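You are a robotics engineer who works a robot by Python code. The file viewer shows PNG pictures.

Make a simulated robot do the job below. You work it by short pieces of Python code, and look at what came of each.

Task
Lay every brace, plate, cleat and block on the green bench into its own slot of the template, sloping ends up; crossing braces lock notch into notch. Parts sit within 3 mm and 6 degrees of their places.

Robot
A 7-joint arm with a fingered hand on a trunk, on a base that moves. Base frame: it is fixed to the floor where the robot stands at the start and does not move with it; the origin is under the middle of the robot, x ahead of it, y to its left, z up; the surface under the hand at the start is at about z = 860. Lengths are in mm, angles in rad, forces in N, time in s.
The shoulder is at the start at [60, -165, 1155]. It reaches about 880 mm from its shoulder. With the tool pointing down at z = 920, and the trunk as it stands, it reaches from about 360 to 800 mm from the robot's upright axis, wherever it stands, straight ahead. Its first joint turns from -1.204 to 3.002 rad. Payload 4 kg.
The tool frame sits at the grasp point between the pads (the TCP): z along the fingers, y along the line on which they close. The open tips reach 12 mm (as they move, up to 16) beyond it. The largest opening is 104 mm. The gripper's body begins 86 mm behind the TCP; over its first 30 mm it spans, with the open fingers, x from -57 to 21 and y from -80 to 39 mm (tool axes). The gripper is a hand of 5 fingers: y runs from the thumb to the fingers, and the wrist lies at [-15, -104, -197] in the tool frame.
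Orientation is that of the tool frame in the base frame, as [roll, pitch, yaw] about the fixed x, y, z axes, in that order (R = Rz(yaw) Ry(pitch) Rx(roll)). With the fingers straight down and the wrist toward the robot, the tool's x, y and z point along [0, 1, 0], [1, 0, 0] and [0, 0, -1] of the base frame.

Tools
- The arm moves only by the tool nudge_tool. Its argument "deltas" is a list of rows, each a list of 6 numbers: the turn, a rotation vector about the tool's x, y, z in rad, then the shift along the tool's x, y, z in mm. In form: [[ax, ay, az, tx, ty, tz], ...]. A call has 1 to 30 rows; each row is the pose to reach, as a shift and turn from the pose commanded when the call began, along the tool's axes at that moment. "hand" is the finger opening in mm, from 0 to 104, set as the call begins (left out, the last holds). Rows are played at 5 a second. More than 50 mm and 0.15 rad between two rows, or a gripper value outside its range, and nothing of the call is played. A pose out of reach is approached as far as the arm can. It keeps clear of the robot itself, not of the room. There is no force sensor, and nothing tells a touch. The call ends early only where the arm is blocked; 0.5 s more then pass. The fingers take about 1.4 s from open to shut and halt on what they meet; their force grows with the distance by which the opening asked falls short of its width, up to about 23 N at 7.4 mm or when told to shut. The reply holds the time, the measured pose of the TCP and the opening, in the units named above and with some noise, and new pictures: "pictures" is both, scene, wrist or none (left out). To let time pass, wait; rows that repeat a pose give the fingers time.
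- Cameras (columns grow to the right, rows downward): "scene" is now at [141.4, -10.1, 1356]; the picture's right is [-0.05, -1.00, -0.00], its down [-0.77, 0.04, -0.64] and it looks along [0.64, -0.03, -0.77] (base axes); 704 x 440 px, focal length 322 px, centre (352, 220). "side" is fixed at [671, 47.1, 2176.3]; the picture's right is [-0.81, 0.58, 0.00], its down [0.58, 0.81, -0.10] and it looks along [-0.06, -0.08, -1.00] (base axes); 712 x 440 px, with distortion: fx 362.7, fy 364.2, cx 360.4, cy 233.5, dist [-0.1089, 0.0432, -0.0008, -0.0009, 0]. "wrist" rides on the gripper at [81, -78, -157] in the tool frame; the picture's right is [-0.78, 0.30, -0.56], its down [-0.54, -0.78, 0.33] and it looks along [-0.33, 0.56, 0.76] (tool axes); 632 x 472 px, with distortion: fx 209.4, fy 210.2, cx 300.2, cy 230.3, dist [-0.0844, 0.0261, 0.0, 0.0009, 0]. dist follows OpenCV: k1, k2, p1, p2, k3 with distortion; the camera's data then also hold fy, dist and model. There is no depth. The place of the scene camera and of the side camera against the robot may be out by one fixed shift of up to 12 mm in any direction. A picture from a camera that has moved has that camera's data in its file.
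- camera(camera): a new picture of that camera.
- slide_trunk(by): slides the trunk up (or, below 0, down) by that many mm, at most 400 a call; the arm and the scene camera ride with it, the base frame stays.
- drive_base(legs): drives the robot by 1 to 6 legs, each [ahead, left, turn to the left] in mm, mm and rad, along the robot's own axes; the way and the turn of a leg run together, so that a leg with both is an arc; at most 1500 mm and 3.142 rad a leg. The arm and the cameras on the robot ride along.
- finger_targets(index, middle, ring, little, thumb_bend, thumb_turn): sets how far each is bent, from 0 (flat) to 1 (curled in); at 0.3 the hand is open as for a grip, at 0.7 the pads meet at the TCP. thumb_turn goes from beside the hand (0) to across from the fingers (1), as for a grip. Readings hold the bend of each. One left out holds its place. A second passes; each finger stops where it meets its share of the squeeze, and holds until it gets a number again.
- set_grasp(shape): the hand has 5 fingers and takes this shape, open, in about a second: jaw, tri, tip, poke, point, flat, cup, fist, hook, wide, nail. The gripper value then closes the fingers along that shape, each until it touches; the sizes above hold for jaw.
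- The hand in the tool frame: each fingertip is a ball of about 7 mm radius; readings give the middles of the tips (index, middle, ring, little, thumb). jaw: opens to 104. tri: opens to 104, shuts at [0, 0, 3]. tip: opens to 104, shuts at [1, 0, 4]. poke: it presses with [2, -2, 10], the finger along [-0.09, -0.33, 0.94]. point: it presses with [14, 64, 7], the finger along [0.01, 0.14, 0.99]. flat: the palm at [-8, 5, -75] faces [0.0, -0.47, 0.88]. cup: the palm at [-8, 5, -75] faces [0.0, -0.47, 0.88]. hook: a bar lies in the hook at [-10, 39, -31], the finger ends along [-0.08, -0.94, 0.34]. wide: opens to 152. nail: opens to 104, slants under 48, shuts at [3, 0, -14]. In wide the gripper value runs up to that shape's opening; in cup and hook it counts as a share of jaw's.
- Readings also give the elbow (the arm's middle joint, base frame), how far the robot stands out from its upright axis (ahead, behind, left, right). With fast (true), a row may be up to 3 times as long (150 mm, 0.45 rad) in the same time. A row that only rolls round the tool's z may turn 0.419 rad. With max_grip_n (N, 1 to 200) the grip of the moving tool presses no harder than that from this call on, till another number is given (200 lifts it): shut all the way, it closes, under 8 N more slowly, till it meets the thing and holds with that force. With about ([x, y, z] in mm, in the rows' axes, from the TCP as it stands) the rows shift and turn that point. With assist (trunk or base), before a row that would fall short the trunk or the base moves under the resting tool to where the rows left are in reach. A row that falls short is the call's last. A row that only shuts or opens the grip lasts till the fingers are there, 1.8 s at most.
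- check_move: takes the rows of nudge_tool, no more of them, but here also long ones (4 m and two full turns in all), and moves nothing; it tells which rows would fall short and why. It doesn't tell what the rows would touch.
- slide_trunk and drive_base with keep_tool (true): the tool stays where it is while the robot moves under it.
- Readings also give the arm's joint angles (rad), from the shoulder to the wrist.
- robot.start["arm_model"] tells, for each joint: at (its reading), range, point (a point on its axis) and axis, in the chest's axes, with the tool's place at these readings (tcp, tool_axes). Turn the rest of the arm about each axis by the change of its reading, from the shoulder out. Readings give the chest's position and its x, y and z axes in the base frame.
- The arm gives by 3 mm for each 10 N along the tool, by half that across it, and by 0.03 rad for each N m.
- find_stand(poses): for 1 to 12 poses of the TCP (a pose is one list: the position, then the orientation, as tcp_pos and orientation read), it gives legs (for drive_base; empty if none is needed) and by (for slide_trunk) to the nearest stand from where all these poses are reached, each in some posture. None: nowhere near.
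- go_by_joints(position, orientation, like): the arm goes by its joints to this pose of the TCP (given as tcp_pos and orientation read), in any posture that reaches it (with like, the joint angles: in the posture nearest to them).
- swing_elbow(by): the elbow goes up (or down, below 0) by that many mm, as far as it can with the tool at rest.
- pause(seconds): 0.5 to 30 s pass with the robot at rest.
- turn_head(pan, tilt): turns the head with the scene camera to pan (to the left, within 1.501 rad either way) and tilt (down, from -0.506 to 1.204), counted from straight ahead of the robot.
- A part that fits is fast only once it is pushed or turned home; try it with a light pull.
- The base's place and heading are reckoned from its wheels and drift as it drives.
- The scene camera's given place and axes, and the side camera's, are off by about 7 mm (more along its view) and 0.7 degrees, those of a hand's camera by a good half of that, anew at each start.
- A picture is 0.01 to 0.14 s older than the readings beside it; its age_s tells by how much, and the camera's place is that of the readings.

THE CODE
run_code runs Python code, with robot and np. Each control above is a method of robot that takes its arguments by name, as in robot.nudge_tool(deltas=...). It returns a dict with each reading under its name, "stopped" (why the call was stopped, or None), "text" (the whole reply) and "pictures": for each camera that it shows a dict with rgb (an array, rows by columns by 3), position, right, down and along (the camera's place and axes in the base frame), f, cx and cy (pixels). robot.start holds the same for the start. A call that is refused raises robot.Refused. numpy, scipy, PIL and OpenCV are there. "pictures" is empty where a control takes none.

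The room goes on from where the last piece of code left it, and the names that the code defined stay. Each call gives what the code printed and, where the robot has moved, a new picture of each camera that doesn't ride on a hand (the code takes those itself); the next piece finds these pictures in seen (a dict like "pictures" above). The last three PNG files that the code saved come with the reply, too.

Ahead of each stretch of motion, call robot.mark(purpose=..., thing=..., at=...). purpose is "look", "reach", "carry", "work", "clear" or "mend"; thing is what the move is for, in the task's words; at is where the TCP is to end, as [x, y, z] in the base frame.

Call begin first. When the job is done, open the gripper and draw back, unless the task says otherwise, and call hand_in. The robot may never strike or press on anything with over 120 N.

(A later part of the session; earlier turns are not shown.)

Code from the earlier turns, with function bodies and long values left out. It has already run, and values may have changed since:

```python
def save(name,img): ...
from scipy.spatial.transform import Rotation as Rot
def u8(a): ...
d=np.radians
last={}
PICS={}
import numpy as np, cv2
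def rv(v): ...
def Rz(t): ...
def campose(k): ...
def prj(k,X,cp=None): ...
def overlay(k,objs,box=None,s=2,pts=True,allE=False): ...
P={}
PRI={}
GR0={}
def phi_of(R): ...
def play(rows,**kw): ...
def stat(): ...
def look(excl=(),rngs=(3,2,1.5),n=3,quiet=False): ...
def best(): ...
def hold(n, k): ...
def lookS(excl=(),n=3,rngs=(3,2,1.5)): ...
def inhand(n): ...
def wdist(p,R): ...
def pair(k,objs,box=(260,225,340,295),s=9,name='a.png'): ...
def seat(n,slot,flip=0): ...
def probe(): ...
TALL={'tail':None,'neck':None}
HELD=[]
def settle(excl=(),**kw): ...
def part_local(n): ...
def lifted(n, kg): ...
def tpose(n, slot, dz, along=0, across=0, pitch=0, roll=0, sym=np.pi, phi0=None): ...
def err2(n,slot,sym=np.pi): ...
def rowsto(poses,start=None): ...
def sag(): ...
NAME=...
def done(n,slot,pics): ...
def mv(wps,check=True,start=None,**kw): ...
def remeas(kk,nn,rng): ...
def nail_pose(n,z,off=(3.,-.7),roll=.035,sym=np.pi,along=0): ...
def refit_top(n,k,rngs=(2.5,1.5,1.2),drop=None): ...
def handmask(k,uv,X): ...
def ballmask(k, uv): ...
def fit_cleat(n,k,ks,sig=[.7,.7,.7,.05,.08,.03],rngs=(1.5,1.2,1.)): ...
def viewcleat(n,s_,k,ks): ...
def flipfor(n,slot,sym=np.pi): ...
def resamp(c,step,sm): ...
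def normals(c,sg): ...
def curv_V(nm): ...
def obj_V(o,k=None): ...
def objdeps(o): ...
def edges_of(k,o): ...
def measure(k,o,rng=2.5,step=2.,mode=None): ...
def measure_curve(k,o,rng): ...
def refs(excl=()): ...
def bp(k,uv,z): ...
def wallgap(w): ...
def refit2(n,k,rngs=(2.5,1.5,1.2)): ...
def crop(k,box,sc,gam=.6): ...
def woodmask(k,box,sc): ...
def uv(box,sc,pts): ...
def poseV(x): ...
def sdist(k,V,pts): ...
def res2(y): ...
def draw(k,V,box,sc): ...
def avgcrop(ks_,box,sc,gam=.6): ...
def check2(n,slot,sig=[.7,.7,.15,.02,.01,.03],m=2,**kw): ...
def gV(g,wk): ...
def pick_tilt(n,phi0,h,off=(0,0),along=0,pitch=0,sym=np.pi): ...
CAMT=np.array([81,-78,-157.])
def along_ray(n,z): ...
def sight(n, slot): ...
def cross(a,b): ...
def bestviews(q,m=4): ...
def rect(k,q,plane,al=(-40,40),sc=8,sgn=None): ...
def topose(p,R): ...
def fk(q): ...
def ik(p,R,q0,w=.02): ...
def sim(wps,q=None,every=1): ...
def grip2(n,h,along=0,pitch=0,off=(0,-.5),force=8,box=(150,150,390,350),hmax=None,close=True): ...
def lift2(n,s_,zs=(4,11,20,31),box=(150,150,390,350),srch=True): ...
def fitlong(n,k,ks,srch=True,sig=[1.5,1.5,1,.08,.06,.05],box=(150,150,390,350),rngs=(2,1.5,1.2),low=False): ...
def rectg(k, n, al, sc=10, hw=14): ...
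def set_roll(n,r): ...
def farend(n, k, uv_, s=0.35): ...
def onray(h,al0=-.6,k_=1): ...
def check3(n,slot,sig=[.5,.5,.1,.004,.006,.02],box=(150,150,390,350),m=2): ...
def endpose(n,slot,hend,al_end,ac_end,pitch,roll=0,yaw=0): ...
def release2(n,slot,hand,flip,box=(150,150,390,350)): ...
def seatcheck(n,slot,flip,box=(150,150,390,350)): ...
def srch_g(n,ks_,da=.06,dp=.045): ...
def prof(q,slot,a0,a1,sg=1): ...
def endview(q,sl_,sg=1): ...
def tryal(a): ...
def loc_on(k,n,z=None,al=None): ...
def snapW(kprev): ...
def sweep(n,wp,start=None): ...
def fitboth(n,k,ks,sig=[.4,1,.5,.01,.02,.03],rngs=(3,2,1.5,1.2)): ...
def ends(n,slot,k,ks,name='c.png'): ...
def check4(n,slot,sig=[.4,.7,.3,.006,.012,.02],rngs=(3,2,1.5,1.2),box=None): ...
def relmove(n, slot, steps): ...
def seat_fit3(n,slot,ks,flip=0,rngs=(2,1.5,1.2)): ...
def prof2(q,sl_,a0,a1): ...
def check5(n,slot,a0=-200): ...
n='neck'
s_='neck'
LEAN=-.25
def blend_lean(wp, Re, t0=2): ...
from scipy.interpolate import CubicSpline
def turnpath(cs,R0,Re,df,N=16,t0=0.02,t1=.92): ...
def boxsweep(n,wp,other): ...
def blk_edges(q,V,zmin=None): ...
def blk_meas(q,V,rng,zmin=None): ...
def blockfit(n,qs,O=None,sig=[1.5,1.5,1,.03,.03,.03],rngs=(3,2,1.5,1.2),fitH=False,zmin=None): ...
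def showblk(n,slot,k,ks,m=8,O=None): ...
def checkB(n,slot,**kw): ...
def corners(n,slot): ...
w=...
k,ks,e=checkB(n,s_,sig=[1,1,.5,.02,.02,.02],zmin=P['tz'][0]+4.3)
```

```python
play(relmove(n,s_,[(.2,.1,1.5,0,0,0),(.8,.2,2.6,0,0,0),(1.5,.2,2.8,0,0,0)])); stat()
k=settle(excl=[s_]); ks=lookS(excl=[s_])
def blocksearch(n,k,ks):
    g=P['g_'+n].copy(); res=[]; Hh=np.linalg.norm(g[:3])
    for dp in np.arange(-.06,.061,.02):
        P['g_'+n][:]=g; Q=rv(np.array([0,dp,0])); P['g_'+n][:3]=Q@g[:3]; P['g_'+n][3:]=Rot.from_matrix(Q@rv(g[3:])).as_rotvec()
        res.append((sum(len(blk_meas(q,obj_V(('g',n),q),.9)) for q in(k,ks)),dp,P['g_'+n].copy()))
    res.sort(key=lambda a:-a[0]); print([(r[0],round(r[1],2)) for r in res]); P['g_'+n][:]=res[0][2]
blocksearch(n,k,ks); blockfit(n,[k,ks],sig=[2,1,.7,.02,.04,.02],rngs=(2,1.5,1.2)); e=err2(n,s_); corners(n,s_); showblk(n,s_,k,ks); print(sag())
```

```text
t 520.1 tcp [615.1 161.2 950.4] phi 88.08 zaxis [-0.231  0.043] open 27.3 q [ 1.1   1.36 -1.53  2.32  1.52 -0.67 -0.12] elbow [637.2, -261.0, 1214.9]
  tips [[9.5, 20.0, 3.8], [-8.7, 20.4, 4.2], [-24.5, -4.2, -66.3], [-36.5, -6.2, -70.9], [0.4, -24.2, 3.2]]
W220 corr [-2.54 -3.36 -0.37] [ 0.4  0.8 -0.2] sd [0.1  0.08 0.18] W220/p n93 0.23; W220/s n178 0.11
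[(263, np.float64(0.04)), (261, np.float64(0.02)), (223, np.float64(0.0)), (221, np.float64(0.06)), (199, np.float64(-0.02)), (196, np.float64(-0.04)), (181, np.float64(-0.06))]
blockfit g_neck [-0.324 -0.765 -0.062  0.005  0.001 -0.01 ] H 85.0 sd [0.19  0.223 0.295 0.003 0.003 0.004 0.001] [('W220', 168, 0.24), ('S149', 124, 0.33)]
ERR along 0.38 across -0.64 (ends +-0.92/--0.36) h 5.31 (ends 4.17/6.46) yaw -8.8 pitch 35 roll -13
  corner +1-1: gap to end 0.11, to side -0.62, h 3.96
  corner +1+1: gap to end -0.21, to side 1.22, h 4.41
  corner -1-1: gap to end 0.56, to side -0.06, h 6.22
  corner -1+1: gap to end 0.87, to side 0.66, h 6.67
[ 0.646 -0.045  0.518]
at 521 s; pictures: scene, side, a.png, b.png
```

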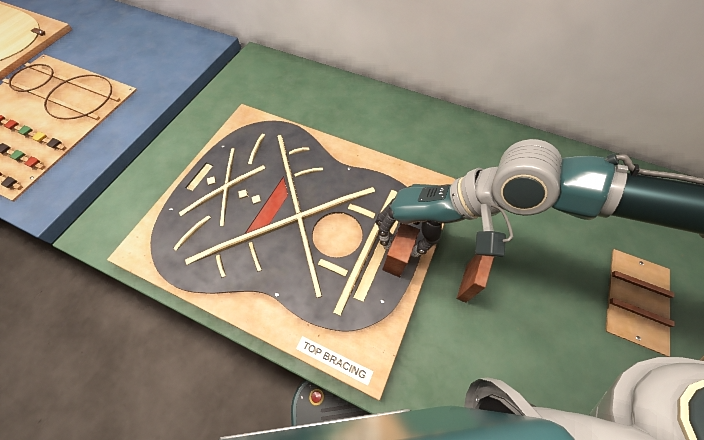

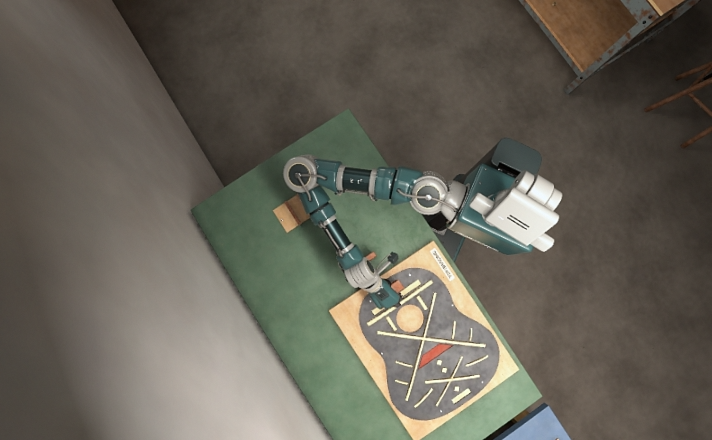

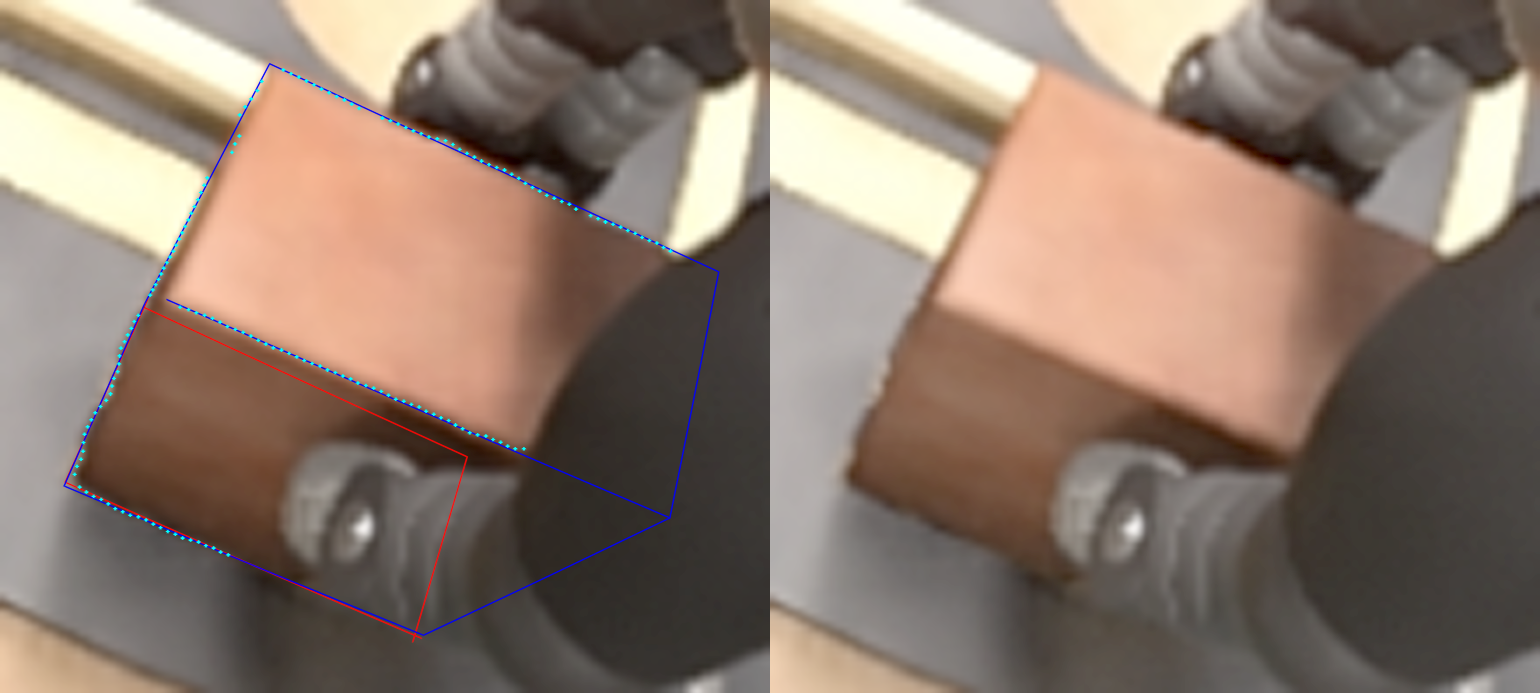

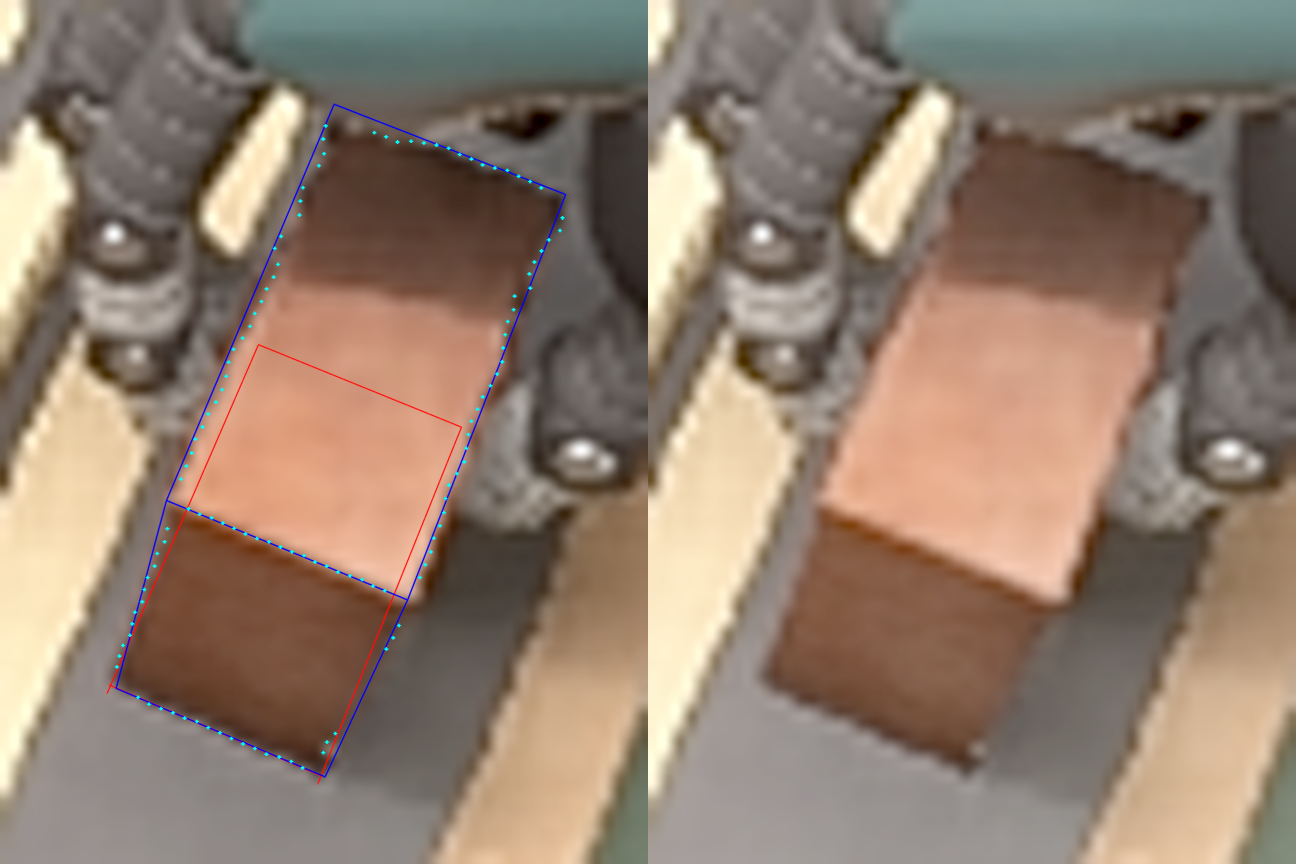

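```python
w=[tpose(n,s_,*a) for a in((4.4,.5,-.5,.03,-.01),(3.3,.5,-.45,.02,-.005),(2.3,.45,-.4,.011,0),(1.2,.4,-.35,.004,0))]
play(rowsto(w)); stat()
k=settle(excl=[s_]); ks=lookS(excl=[s_])
blocksearch(n,k,ks); blockfit(n,[k,ks],sig=[2,1,.7,.02,.04,.02],rngs=(2,1.5,1.2)); e=err2(n,s_); corners(n,s_); showblk(n,s_,k,ks); print(sag())
```

```text
t 521.7 tcp [617.4 162.7 946.7] phi 87.43 zaxis [-0.261  0.033] open 27.3 q [ 1.09  1.35 -1.52  2.29  1.56 -0.68 -0.13] elbow [639.5, -253.2, 1214.9]
  tips [[9.5, 20.0, 3.8], [-8.7, 20.4, 4.2], [-24.5, -4.2, -66.3], [-36.5, -6.2, -70.9], [0.4, -24.2, 3.2]]
W221 corr [-1.99 -2.12 -0.94] [-0.7  1.9 -0.4] sd [0.1  0.09 0.18] W221/p n92 0.18; W221/s n154 0.12
[(284, np.float64(0.0)), (284, np.float64(0.02)), (252, np.float64(-0.02)), (251, np.float64(-0.04)), (246, np.float64(0.04)), (232, np.float64(0.06)), (212, np.float64(-0.06))]
blockfit g_neck [ 0.349  0.524 -0.597 -0.009  0.002  0.005] H 85.0 sd [0.178 0.206 0.312 0.002 0.003 0.005 0.001] [('W221', 172, 0.25), ('S150', 125, 0.38)]
ERR along 0.53 across -0.25 (ends +-0.01/--0.50) h 2.25 (ends 2.24/2.25) yaw 7.6 pitch 0 roll -8
  corner +1-1: gap to end -0.35, to side 0.29, h 2.10
  corner +1+1: gap to end -0.09, to side 0.31, h 2.38
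  corner -1-1: gap to end 0.98, to side -0.20, h 2.12
  corner -1+1: gap to end 0.72, to side 0.80, h 2.39
[1.068 0.258 0.915]
at 522 s; pictures: scene, side, a.png, b.png
```

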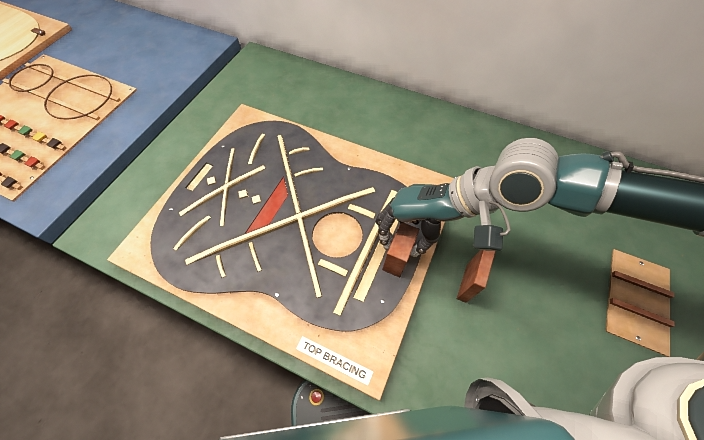

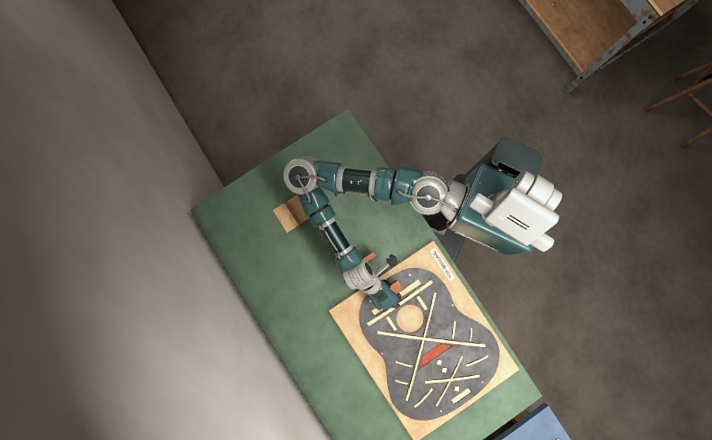

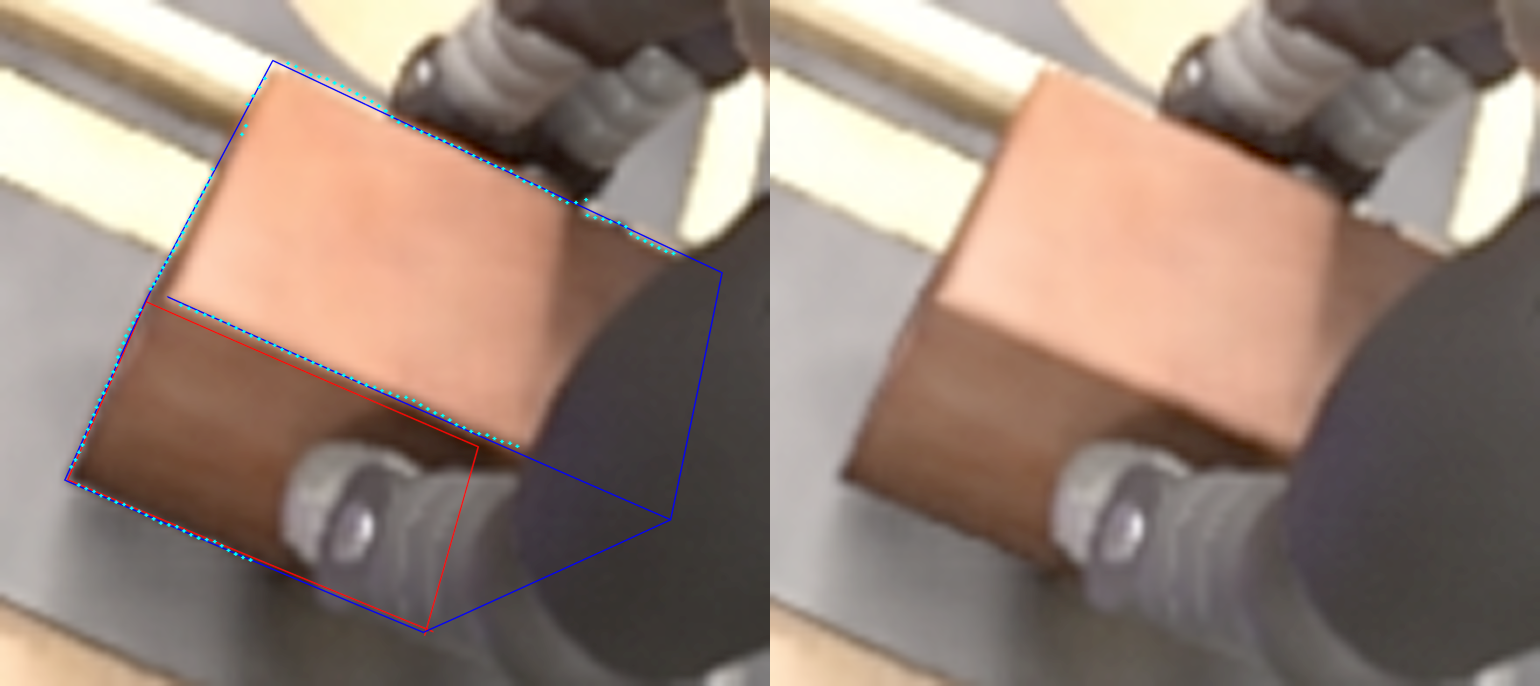

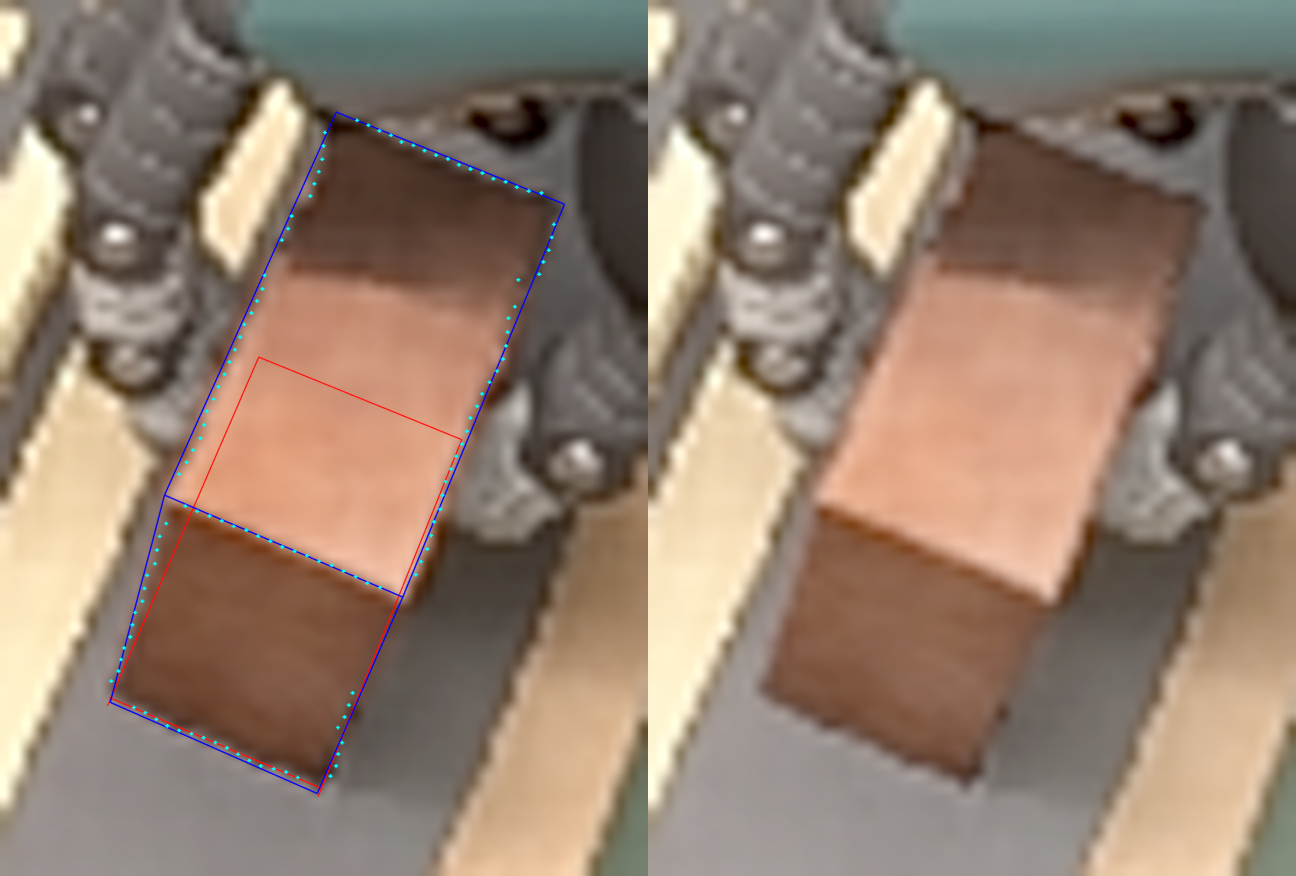

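```python
robot.mark(purpose='clear',thing=NAME[n],at=list(best()[0]+[0,0,50]))
play([[0,0,0,0,0,0]],hand=52); stat()
k=settle(excl=[s_]); ks=lookS(excl=[s_]); O=seat(n,s_,0); P['h_neck'][2]=86.5
blockfit(n,[k,ks],O=O,sig=[1,1,.03,3,.05,.05],rngs=(2,1.5,1.2),zmin=P['tz'][0]+4.3); print(P['o_'+O[1]]-PRI['o_'+O[1]][0]); showblk(n,s_,k,ks,O=O)
```

```text
t 523.7 tcp [616.2 162.1 945.8] phi 87.43 zaxis [-0.26   0.033] open 52.1 q [ 1.09  1.35 -1.53  2.29  1.56 -0.68 -0.13] elbow [639.5, -253.2, 1214.9]
  tips [[8.7, 33.7, 4.5], [-8.9, 32.9, 3.9], [-25.1, -7.0, -55.5], [-36.7, -8.5, -63.5], [-0.6, -34.8, 3.0]]
W222 corr [-2.02 -2.18 -1.17] [-0.6  1.4 -0.2] sd [0.09 0.08 0.19] W222/p n93 0.21; W222/s n171 0.10
blockfit o_neck@s [-0.379  0.029  0.013 -1.861  0.019 -0.008] H 86.5 sd [0.257 0.39  0.005 0.393 0.005 0.004 0.001] [('W222', 128, 0.22), ('S151', 84, 0.44)]
[-0.379  0.029  0.013 -1.861  0.019 -0.008]
at 524 s; pictures: scene, side, a.png, b.png
```

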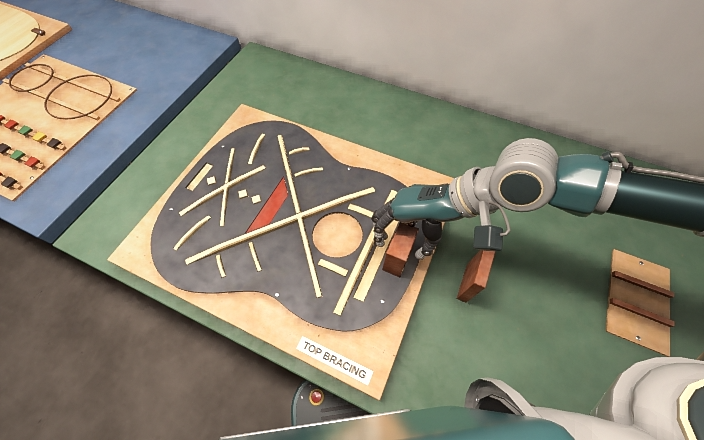

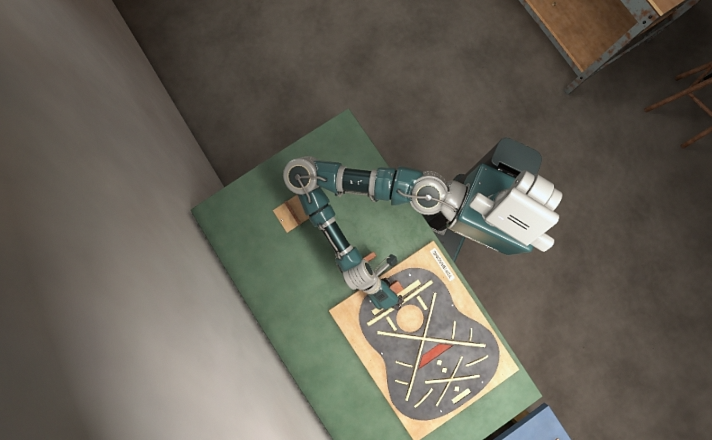

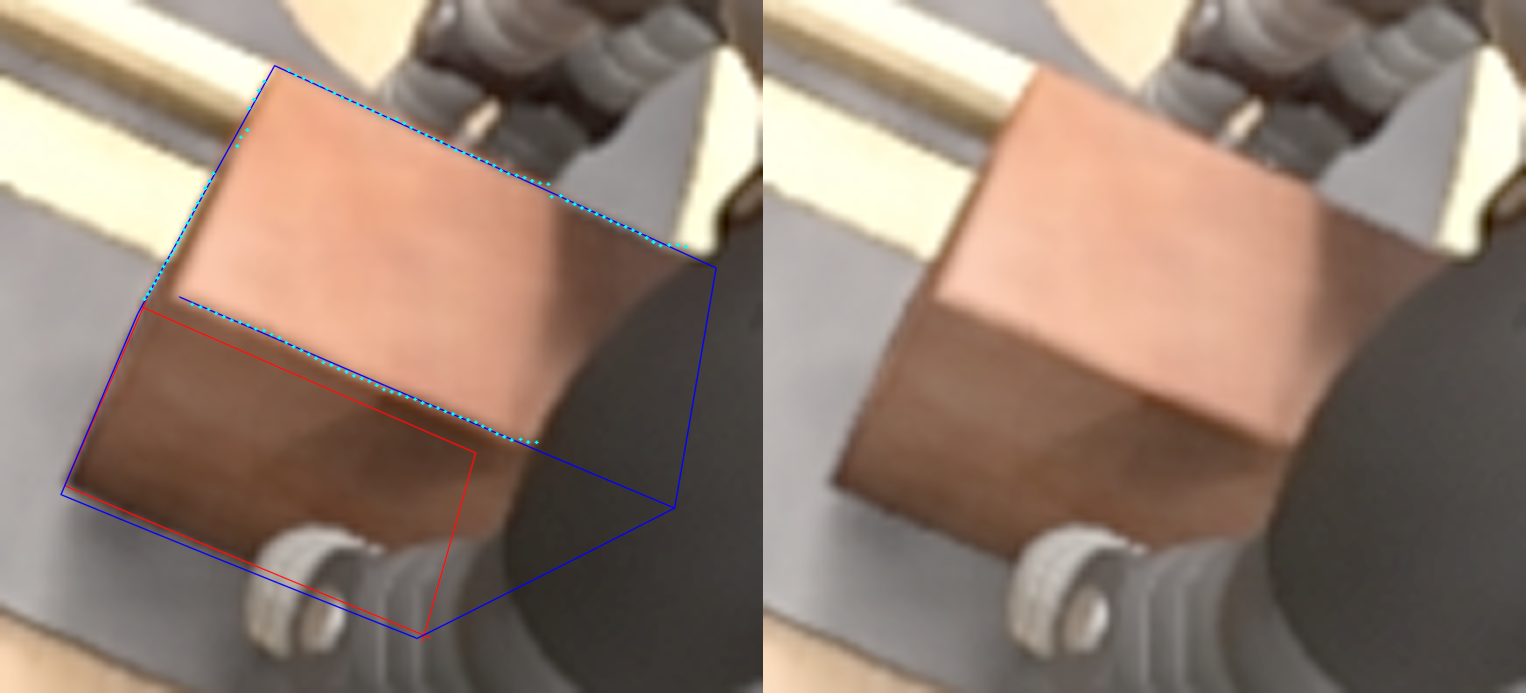

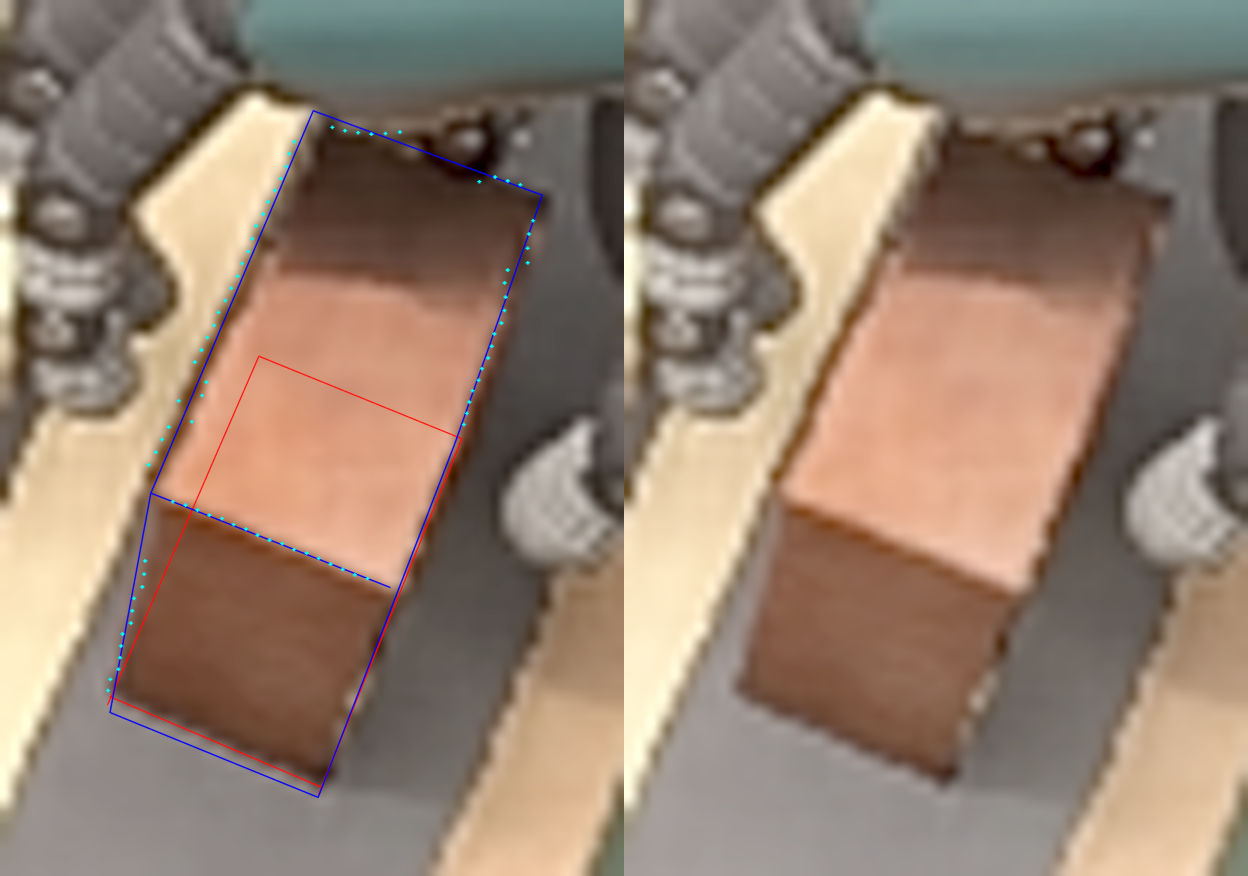

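```python
P['h_neck'][2]=85; done(n,s_,[k,ks]); HELD.remove(n); TALL[n]=s_
n='tail'; s_='tail'; O=('p',n); V=obj_V(O,k); cand=[]
for q in list(PICS)[-60:]:
    if q[0]!='W' or 'p_'+q not in P: continue
    Rc,pc=campose(q)[:2]; U=np.array(prj(q,V)).reshape(-1,2); dist=np.linalg.norm(V.mean(0)-pc); dep=(V.mean(0)-pc)@Rc[:,2]
    if dep>.45*dist and U.min()>4 and U[:,0].max()<628 and U[:,1].max()<468 and dist<500: cand.append((q,round(dist),len(blk_meas(q,V,2.5))))
print(cand); print(P['o_tail'])
qs=[c[0] for c in sorted(cand,key=lambda a:-a[2])[:3]]+['S139']
blockfit(n,qs,O=O,sig=[2,2,.05,.01,1e-4,1e-4],fitH=True); print(P['o_tail'],qs)
ims=[]
for q in qs:
    U=np.array(prj(q,obj_V(O,q))).reshape(-1,2); c=U.mean(0); r=int(np.ptp(U,axis=0).max()/2+6); b=[int(c[0])-r,int(c[1])-r,int(c[0])+r,int(c[1])+r]
    if min(b)<0 or b[2]>PICS[q]['rgb'].shape[1] or b[3]>PICS[q]['rgb'].shape[0]: continue
    im=cv2.resize(u8(255*(overlay(q,[O],b,6)/255.)**.7),(420,420)); cv2.putText(im,q,(3,20),0,.6,(255,255,0),2); ims.append(im)
save('a.png',np.hstack(ims))
```

```text
[]
[629.206  23.477  -0.037   0.      0.      0.   ]
blockfit o_tail [-0.046  0.03   0.006 -0.     0.     0.   ] H 97.2 sd [0.371 0.189 0.004 0.01  0.    0.    0.815] [('S139', 174, 0.2)]
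[629.16   23.507  -0.031  -0.      0.      0.   ] ['S139']
at 524 s; pictures: a.png
```

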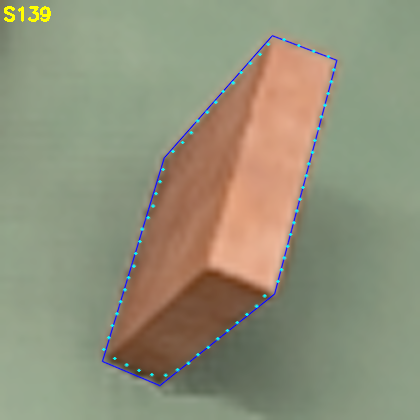

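```python
H=P['h_tail'][2]=97.6
pe,Re=pick_tilt(n,d(88),H+18,pitch=LEAN); p0,R0=best(); print(p0,pe)
wp=[(p0+[0,0,38],R0),(np.array([620,135,1000]),R0),(np.array([629,60,1000]),Re),(pe+[0,2,14],Re),(pe,Re)]
sim(wp)
robot.mark(purpose='reach',thing=NAME[n],at=list(pe-[0,0,40]))
mv(wp,vmax=26); stat(); k=settle(excl=[n]); ks=lookS(excl=[n])
blockfit(n,[k,ks],O=O,sig=[2,2,.05,.01,1e-4,1e-4],fitH=True); print(P['o_tail']); H=P['h_tail'][2]
def showp(O,q,nm,m=12):
    V=obj_V(O,q); U=np.array(prj(q,V)).reshape(-1,2); b=[int(U[:,0].min()-m),int(U[:,1].min()-m),int(U[:,0].max()+m),int(U[:,1].max()+m)]; pair(q,[O],b,min(700//(b[2]-b[0]),800//(b[3]-b[1])),nm)
showp(O,k,'a.png',25); showp(O,ks,'b.png'); pe,Re=pick_tilt(n,d(88),H+18,pitch=LEAN); print('off',best()[0]-pe)
```

```text
[616.01  158.695 945.362] [629.16   23.507 975.687]
[616. 159. 983.] 87 [ 1.16  1.4  -1.47  2.33  1.67 -0.76 -0.15] err 0.000 elbow [ 627. -264. 1227.] wrist [ 667.   82. 1126.]
[ 620  135 1000] 87 [ 1.18  1.49 -1.45  2.34  1.78 -0.79 -0.25] err 0.000 elbow [ 606. -283. 1241.] wrist [ 671.   58. 1142.]
[ 629   60 1000] 88 [ 1.19  1.72 -1.48  2.32  1.99 -0.85 -0.59] err 0.001 elbow [ 544. -320. 1270.] wrist [ 679.  -13. 1145.]
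[629.  26. 990.] 88 [ 1.18  1.81 -1.54  2.29  2.06 -0.86 -0.76] err 0.000 elbow [ 517. -331. 1281.] wrist [ 679.  -47. 1135.]
[629.  24. 976.] 88 [ 1.16  1.8  -1.57  2.28  2.05 -0.83 -0.79] err 0.000 elbow [ 521. -330. 1279.] wrist [ 679.  -49. 1121.]
11 rows
t 526.8 tcp [628.   26.9 976.5] phi 88.13 zaxis [-0.244  0.007] open 52.0 q [ 1.18  1.79 -1.58  2.3   2.02 -0.82 -0.74] elbow [525.4, -329.9, 1279.4]
  tips [[8.7, 33.7, 4.5], [-8.9, 32.9, 3.9], [-25.1, -7.0, -55.5], [-37.0, -8.8, -62.6], [-0.6, -34.8, 3.0]]
W223 corr [-1.26 -2.46 -0.31] [-1.8  0.7  1.1] sd [0.36 0.42 0.43] W223/s n126 0.12
blockfit o_tail [-0.574  0.173 -0.004  0.    -0.    -0.   ] H 98.6 sd [0.159 0.089 0.004 0.01  0.    0.    0.267] [('W223', 146, 0.4), ('S152', 167, 0.27)]
[628.586  23.68   -0.036   0.     -0.     -0.   ]
off [-0.334  0.793  0.208]
at 527 s; pictures: scene, side, a.png, b.png
```

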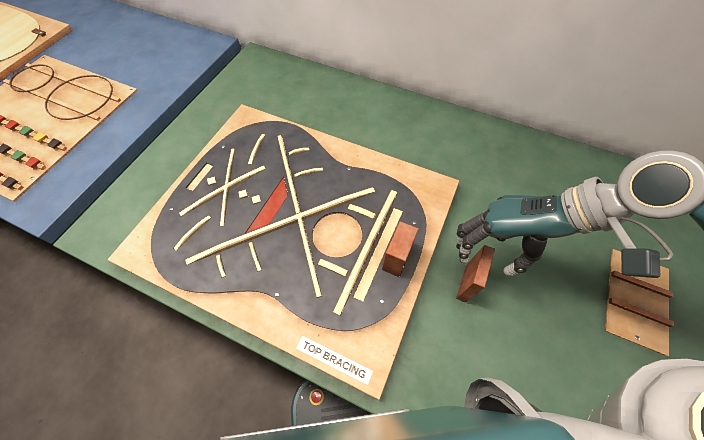

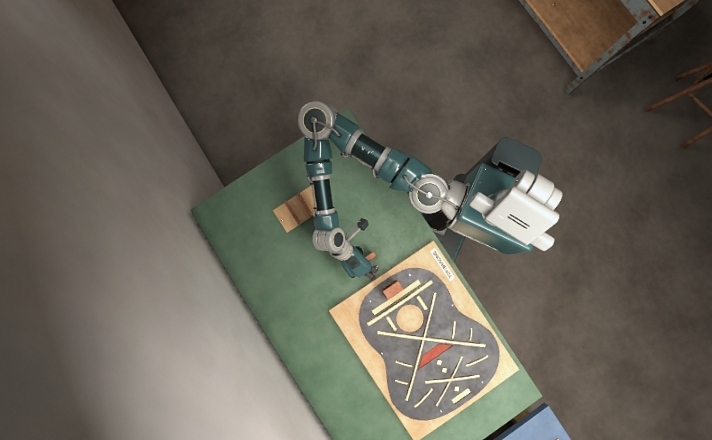

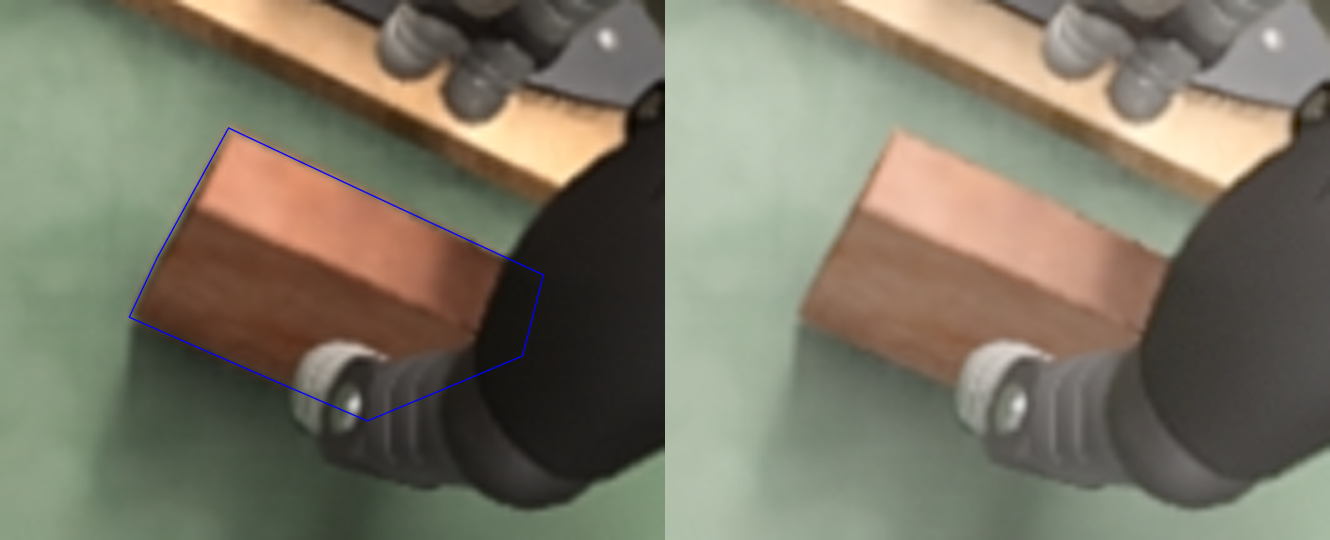

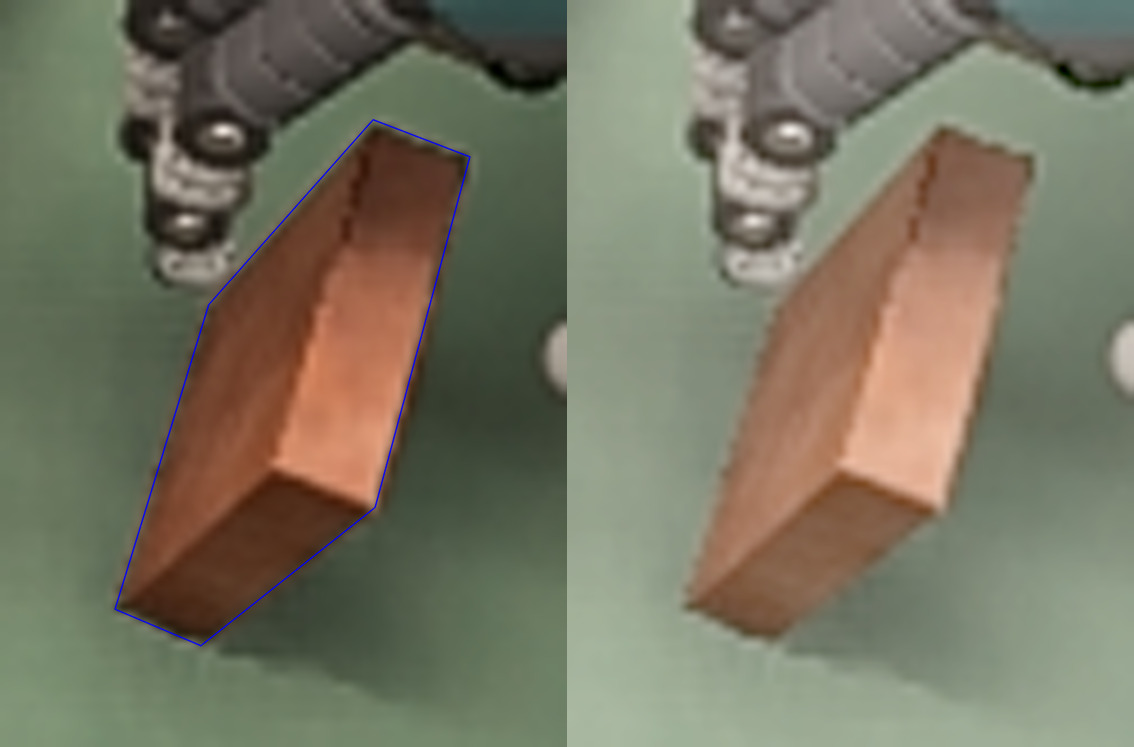

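```python
H=P['h_tail'][2]=98.0
pe,Re=pick_tilt(n,d(88),H-24,off=(0,-.7),pitch=LEAN)
mv([(pe+[0,0,28],Re),(pe,Re)],vmax=12,rad=6,hand=32); stat(); k=settle(excl=[n]); ks=lookS(excl=[n])
blockfit(n,[k,ks],O=O,sig=[2,2,.05,.01,1e-4,1e-4]); pe,Re=pick_tilt(n,d(88),H-24,off=(0,-.7),pitch=LEAN); print('off',(best()[0]-pe)@Re, 'rot',Rot.from_matrix(Re.T@best()[1]).as_rotvec())
showp(O,k,'a.png',25); showp(O,ks,'b.png')
```

```text
5 rows
t 528.7 tcp [629.7  27.6 935.9] phi 87.77 zaxis [-0.239  0.013] open 31.7 q [ 1.11  1.73 -1.66  2.25  1.98 -0.7  -0.8 ] elbow [539.2, -324.2, 1272.6]
  tips [[9.2, 21.8, 4.2], [-8.3, 22.7, 3.9], [-25.2, -7.3, -56.6], [-37.0, -8.8, -62.6], [0.6, -23.3, 3.5]]
W224 corr [-2.79 -2.28  0.33] [-1.   2.6  1.2] sd [0.35 0.42 0.34] W224/s n111 0.13
blockfit o_tail [ 0.18   0.079 -0.004  0.001 -0.    -0.   ] H 98.0 sd [0.128 0.084 0.004 0.01  0.    0.    0.001] [('W224', 160, 0.35), ('S153', 145, 0.3)]
off [ 0.598  0.267 -2.764] rot [-0.003 -0.013 -0.002]
at 529 s; pictures: scene, side, a.png, b.png
```

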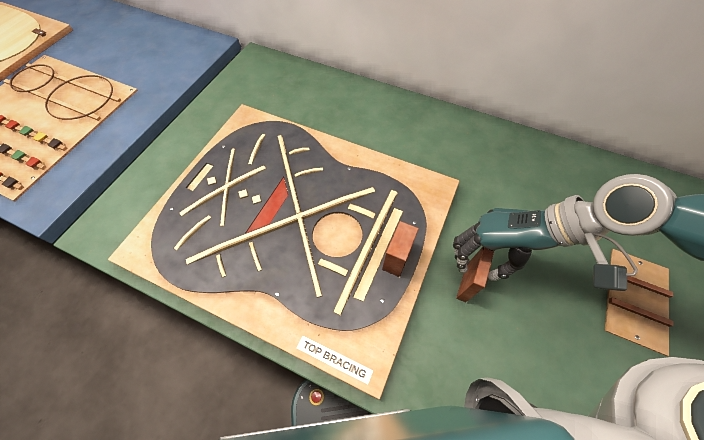

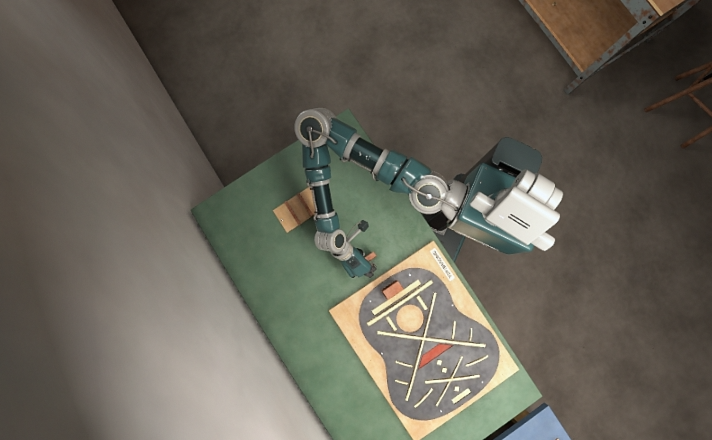

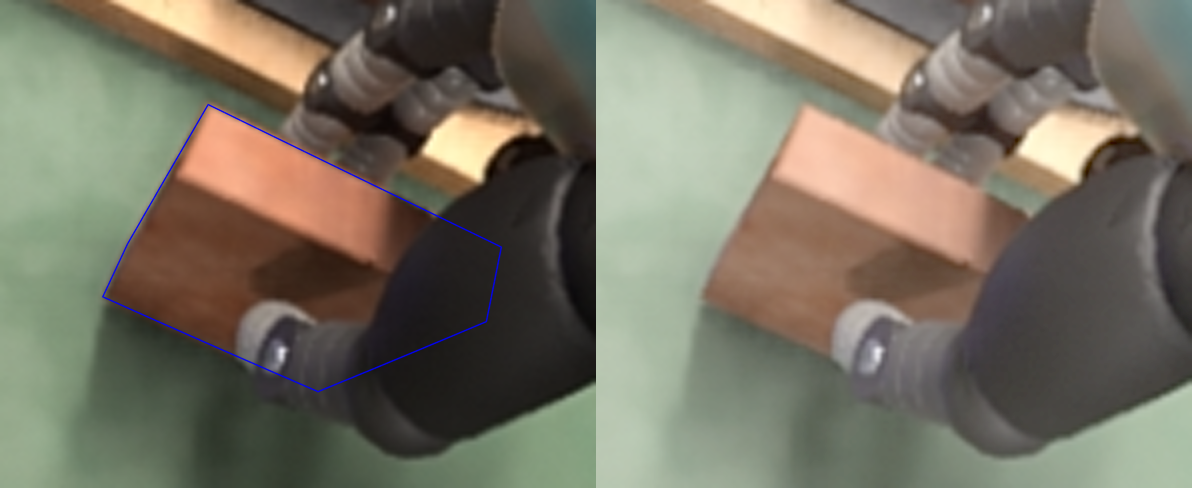

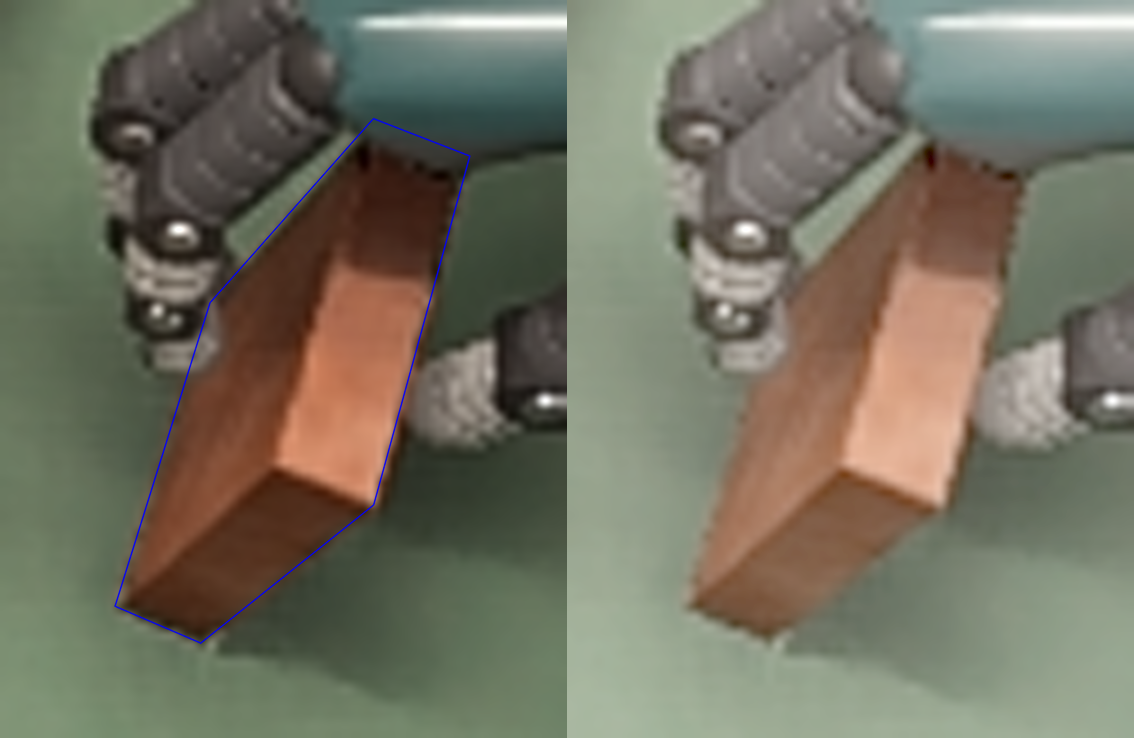

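```python
play([[0,0,0,0,0,0]],hand=0,max_grip_n=16); stat(); print(sag())
kg=look(excl=[n]); ks=lookS(excl=[n]); hold(n,kg); lifted(n,kg); HELD.append(n)
blockfit(n,[kg,ks],sig=[1,1.5,.3,.03,.02,.02]); print(P['g_'+n],Rot.from_matrix(GR0[n]).as_euler('xyz'))
showp(('g',n),kg,'a.png',25); showp(('g',n),ks,'b.png')
pe,Re=tpose(n,s_,30,0,0,0,0,phi0=d(88)); p0,R0=best(); df=(phi_of(Re)-phi_of(R0)+np.pi)%(2*np.pi)-np.pi; print(pe,np.degrees(df),wdist(pe,Re))
K=np.array([p0+[0,0,14],p0+[22,8,48],[715,85,1012],[742,170,1018],[735,280,1018],[695,420,1016],[652,555,1008],pe]); sK=np.r_[0,np.cumsum(np.linalg.norm(np.diff(K,axis=0),axis=1))]; cs=CubicSpline(sK/sK[-1],K,bc_type='natural')
wp=[(K[0],R0)]+turnpath(cs,R0,Re,df,N=18); print(boxsweep(n,wp,'neck'))
def armgap(wp,q=None):
    q=np.array(last['joint angles']) if q is None else q; s=P['s_neck']; top=P['tz'][0]+85; out=[]
    for p,R in wp:
        q,e_=ik(p,R,q,.3); J=fk(q)[2]; g=[]
        for a,b in((J[1],J[3]),(J[3],J[6]),(J[6],p+R@np.array([-15,-30,-86])),(p+R@CAMT,p+R@CAMT)):
            X=a+(b-a)*np.linspace(0,1,30)[:,None]; l=(X-np.r_[s[:2],0])@Rz(s[2]); g.append(np.min(np.linalg.norm(np.maximum(np.c_[abs(l[:,0])-32,abs(l[:,1])-17,X[:,2]-top],0),axis=1)))
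        out.append([*p,*J[3],*g,e_*1000])
    return np.array(out).round(0)
print(armgap(wp+[(pe-[0,0,30],Re)]))
```

```text
t 530.5 tcp [630.8  27.2 936.6] phi 87.74 zaxis [-0.238  0.011] open 14.0 q [ 1.11  1.73 -1.66  2.25  1.98 -0.7  -0.8 ] elbow [543.5, -323.3, 1270.4]
  tips [[9.6, 11.7, 4.0], [-9.1, 12.4, 2.8], [-25.4, -6.4, -58.1], [-35.7, -8.0, -64.0], [1.2, -16.8, 2.8]]
[ 1.307 -0.118  3.164]
W225 corr [-1.85 -2.98  0.82] [0.6 0.2 0.1] sd [0.35 0.42 0.33] W225/s n115 0.13
blockfit g_tail [ 0.053 -0.518 -0.449  0.001 -0.002 -0.008] H 98.0 sd [0.177 0.135 0.194 0.002 0.003 0.004 0.001] [('W225', 177, 0.31), ('S154', 139, 0.37)]
[-17.971  -1.998  73.721   0.001  -0.002  -0.008] [ 3.139  0.24  -3.141]
[632.993 613.759 985.481] -0.24102891413576924 602.3700875810526
[[ 629.   25.  950.  109.  874.]
 [ 649.   32.  982.  101.  906.]
 [ 676.   48. 1001.   85.  925.]
 [ 705.   73. 1010.   63.  934.]
 [ 727.  105. 1014.   51.  938.]
 [ 738.  141. 1017.   54.  941.]
 [ 743.  179. 1018.   57.  942.]
 [ 743.  218. 1019.   66.  943.]
 [ 739.  255. 1018.   89.  943.]
 [ 732.  292. 1018.  118.  942.]
 [ 723.  329. 1017.  150.  941.]
 [ 713.  365. 1016.  183.  940.]
 [ 701.  401. 1016.  218.  940.]
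 [ 689.  438. 1016.  254.  940.]
 [ 678.  474. 1017.  290.  941.]
 [ 666.  510. 1015.  325.  940.]
 [ 655.  546. 1010.  360.  934.]
 [ 644.  580. 1000.  394.  924.]
 [ 633.  614.  985.  427.  910.]]
[[ 629.   25.  950.  531. -327. 1276.  381.  232.  162.  250.    0.]
 [ 649.   32.  982.  534. -325. 1274.  381.  249.  174.  266.    0.]
 [ 676.   48. 1001.  556. -315. 1265.  381.  258.  182.  269.    0.]
 [ 705.   73. 1010.  587. -297. 1254.  381.  260.  184.  261.    0.]
 [ 727.  105. 1014.  618. -273. 1244.  381.  257.  185.  251.    0.]
 [ 738.  141. 1017.  645. -247. 1236.  378.  252.  184.  241.    0.]
 [ 743.  179. 1018.  668. -219. 1230.  373.  247.  185.  234.    0.]
 [ 743.  218. 1019.  688. -190. 1226.  366.  245.  185.  231.    0.]
 [ 739.  255. 1018.  704. -159. 1223.  358.  242.  189.  230.    0.]
 [ 732.  292. 1018.  717. -127. 1220.  348.  240.  197.  232.    0.]
 [ 723.  329. 1017.  727.  -94. 1219.  338.  238.  210.  239.    0.]
 [ 713.  365. 1016.  733.  -60. 1218.  324.  237.  228.  251.    0.]
 [ 701.  401. 1016.  737.  -26. 1218.  309.  238.  250.  269.    0.]
 [ 689.  438. 1016.  736.   10. 1218.  295.  241.  276.  291.    0.]
 [ 678.  474. 1017.  731.   47. 1218.  281.  244.  304.  315.    0.]
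 [ 666.  510. 1015.  723.   83. 1218.  269.  246.  332.  341.    0.]
 [ 655.  546. 1010.  710.  118. 1215.  258.  245.  357.  365.    0.]
 [ 644.  580. 1000.  692.  153. 1208.  248.  240.  380.  387.    0.]
 [ 633.  614.  985.  667.  188. 1200.  236.  234.  402.  408.    0.]
 [ 633.  614.  955.  662.  190. 1184.  220.  217.  391.  395.    0.]]
at 530 s; pictures: scene, side, a.png, b.png
```

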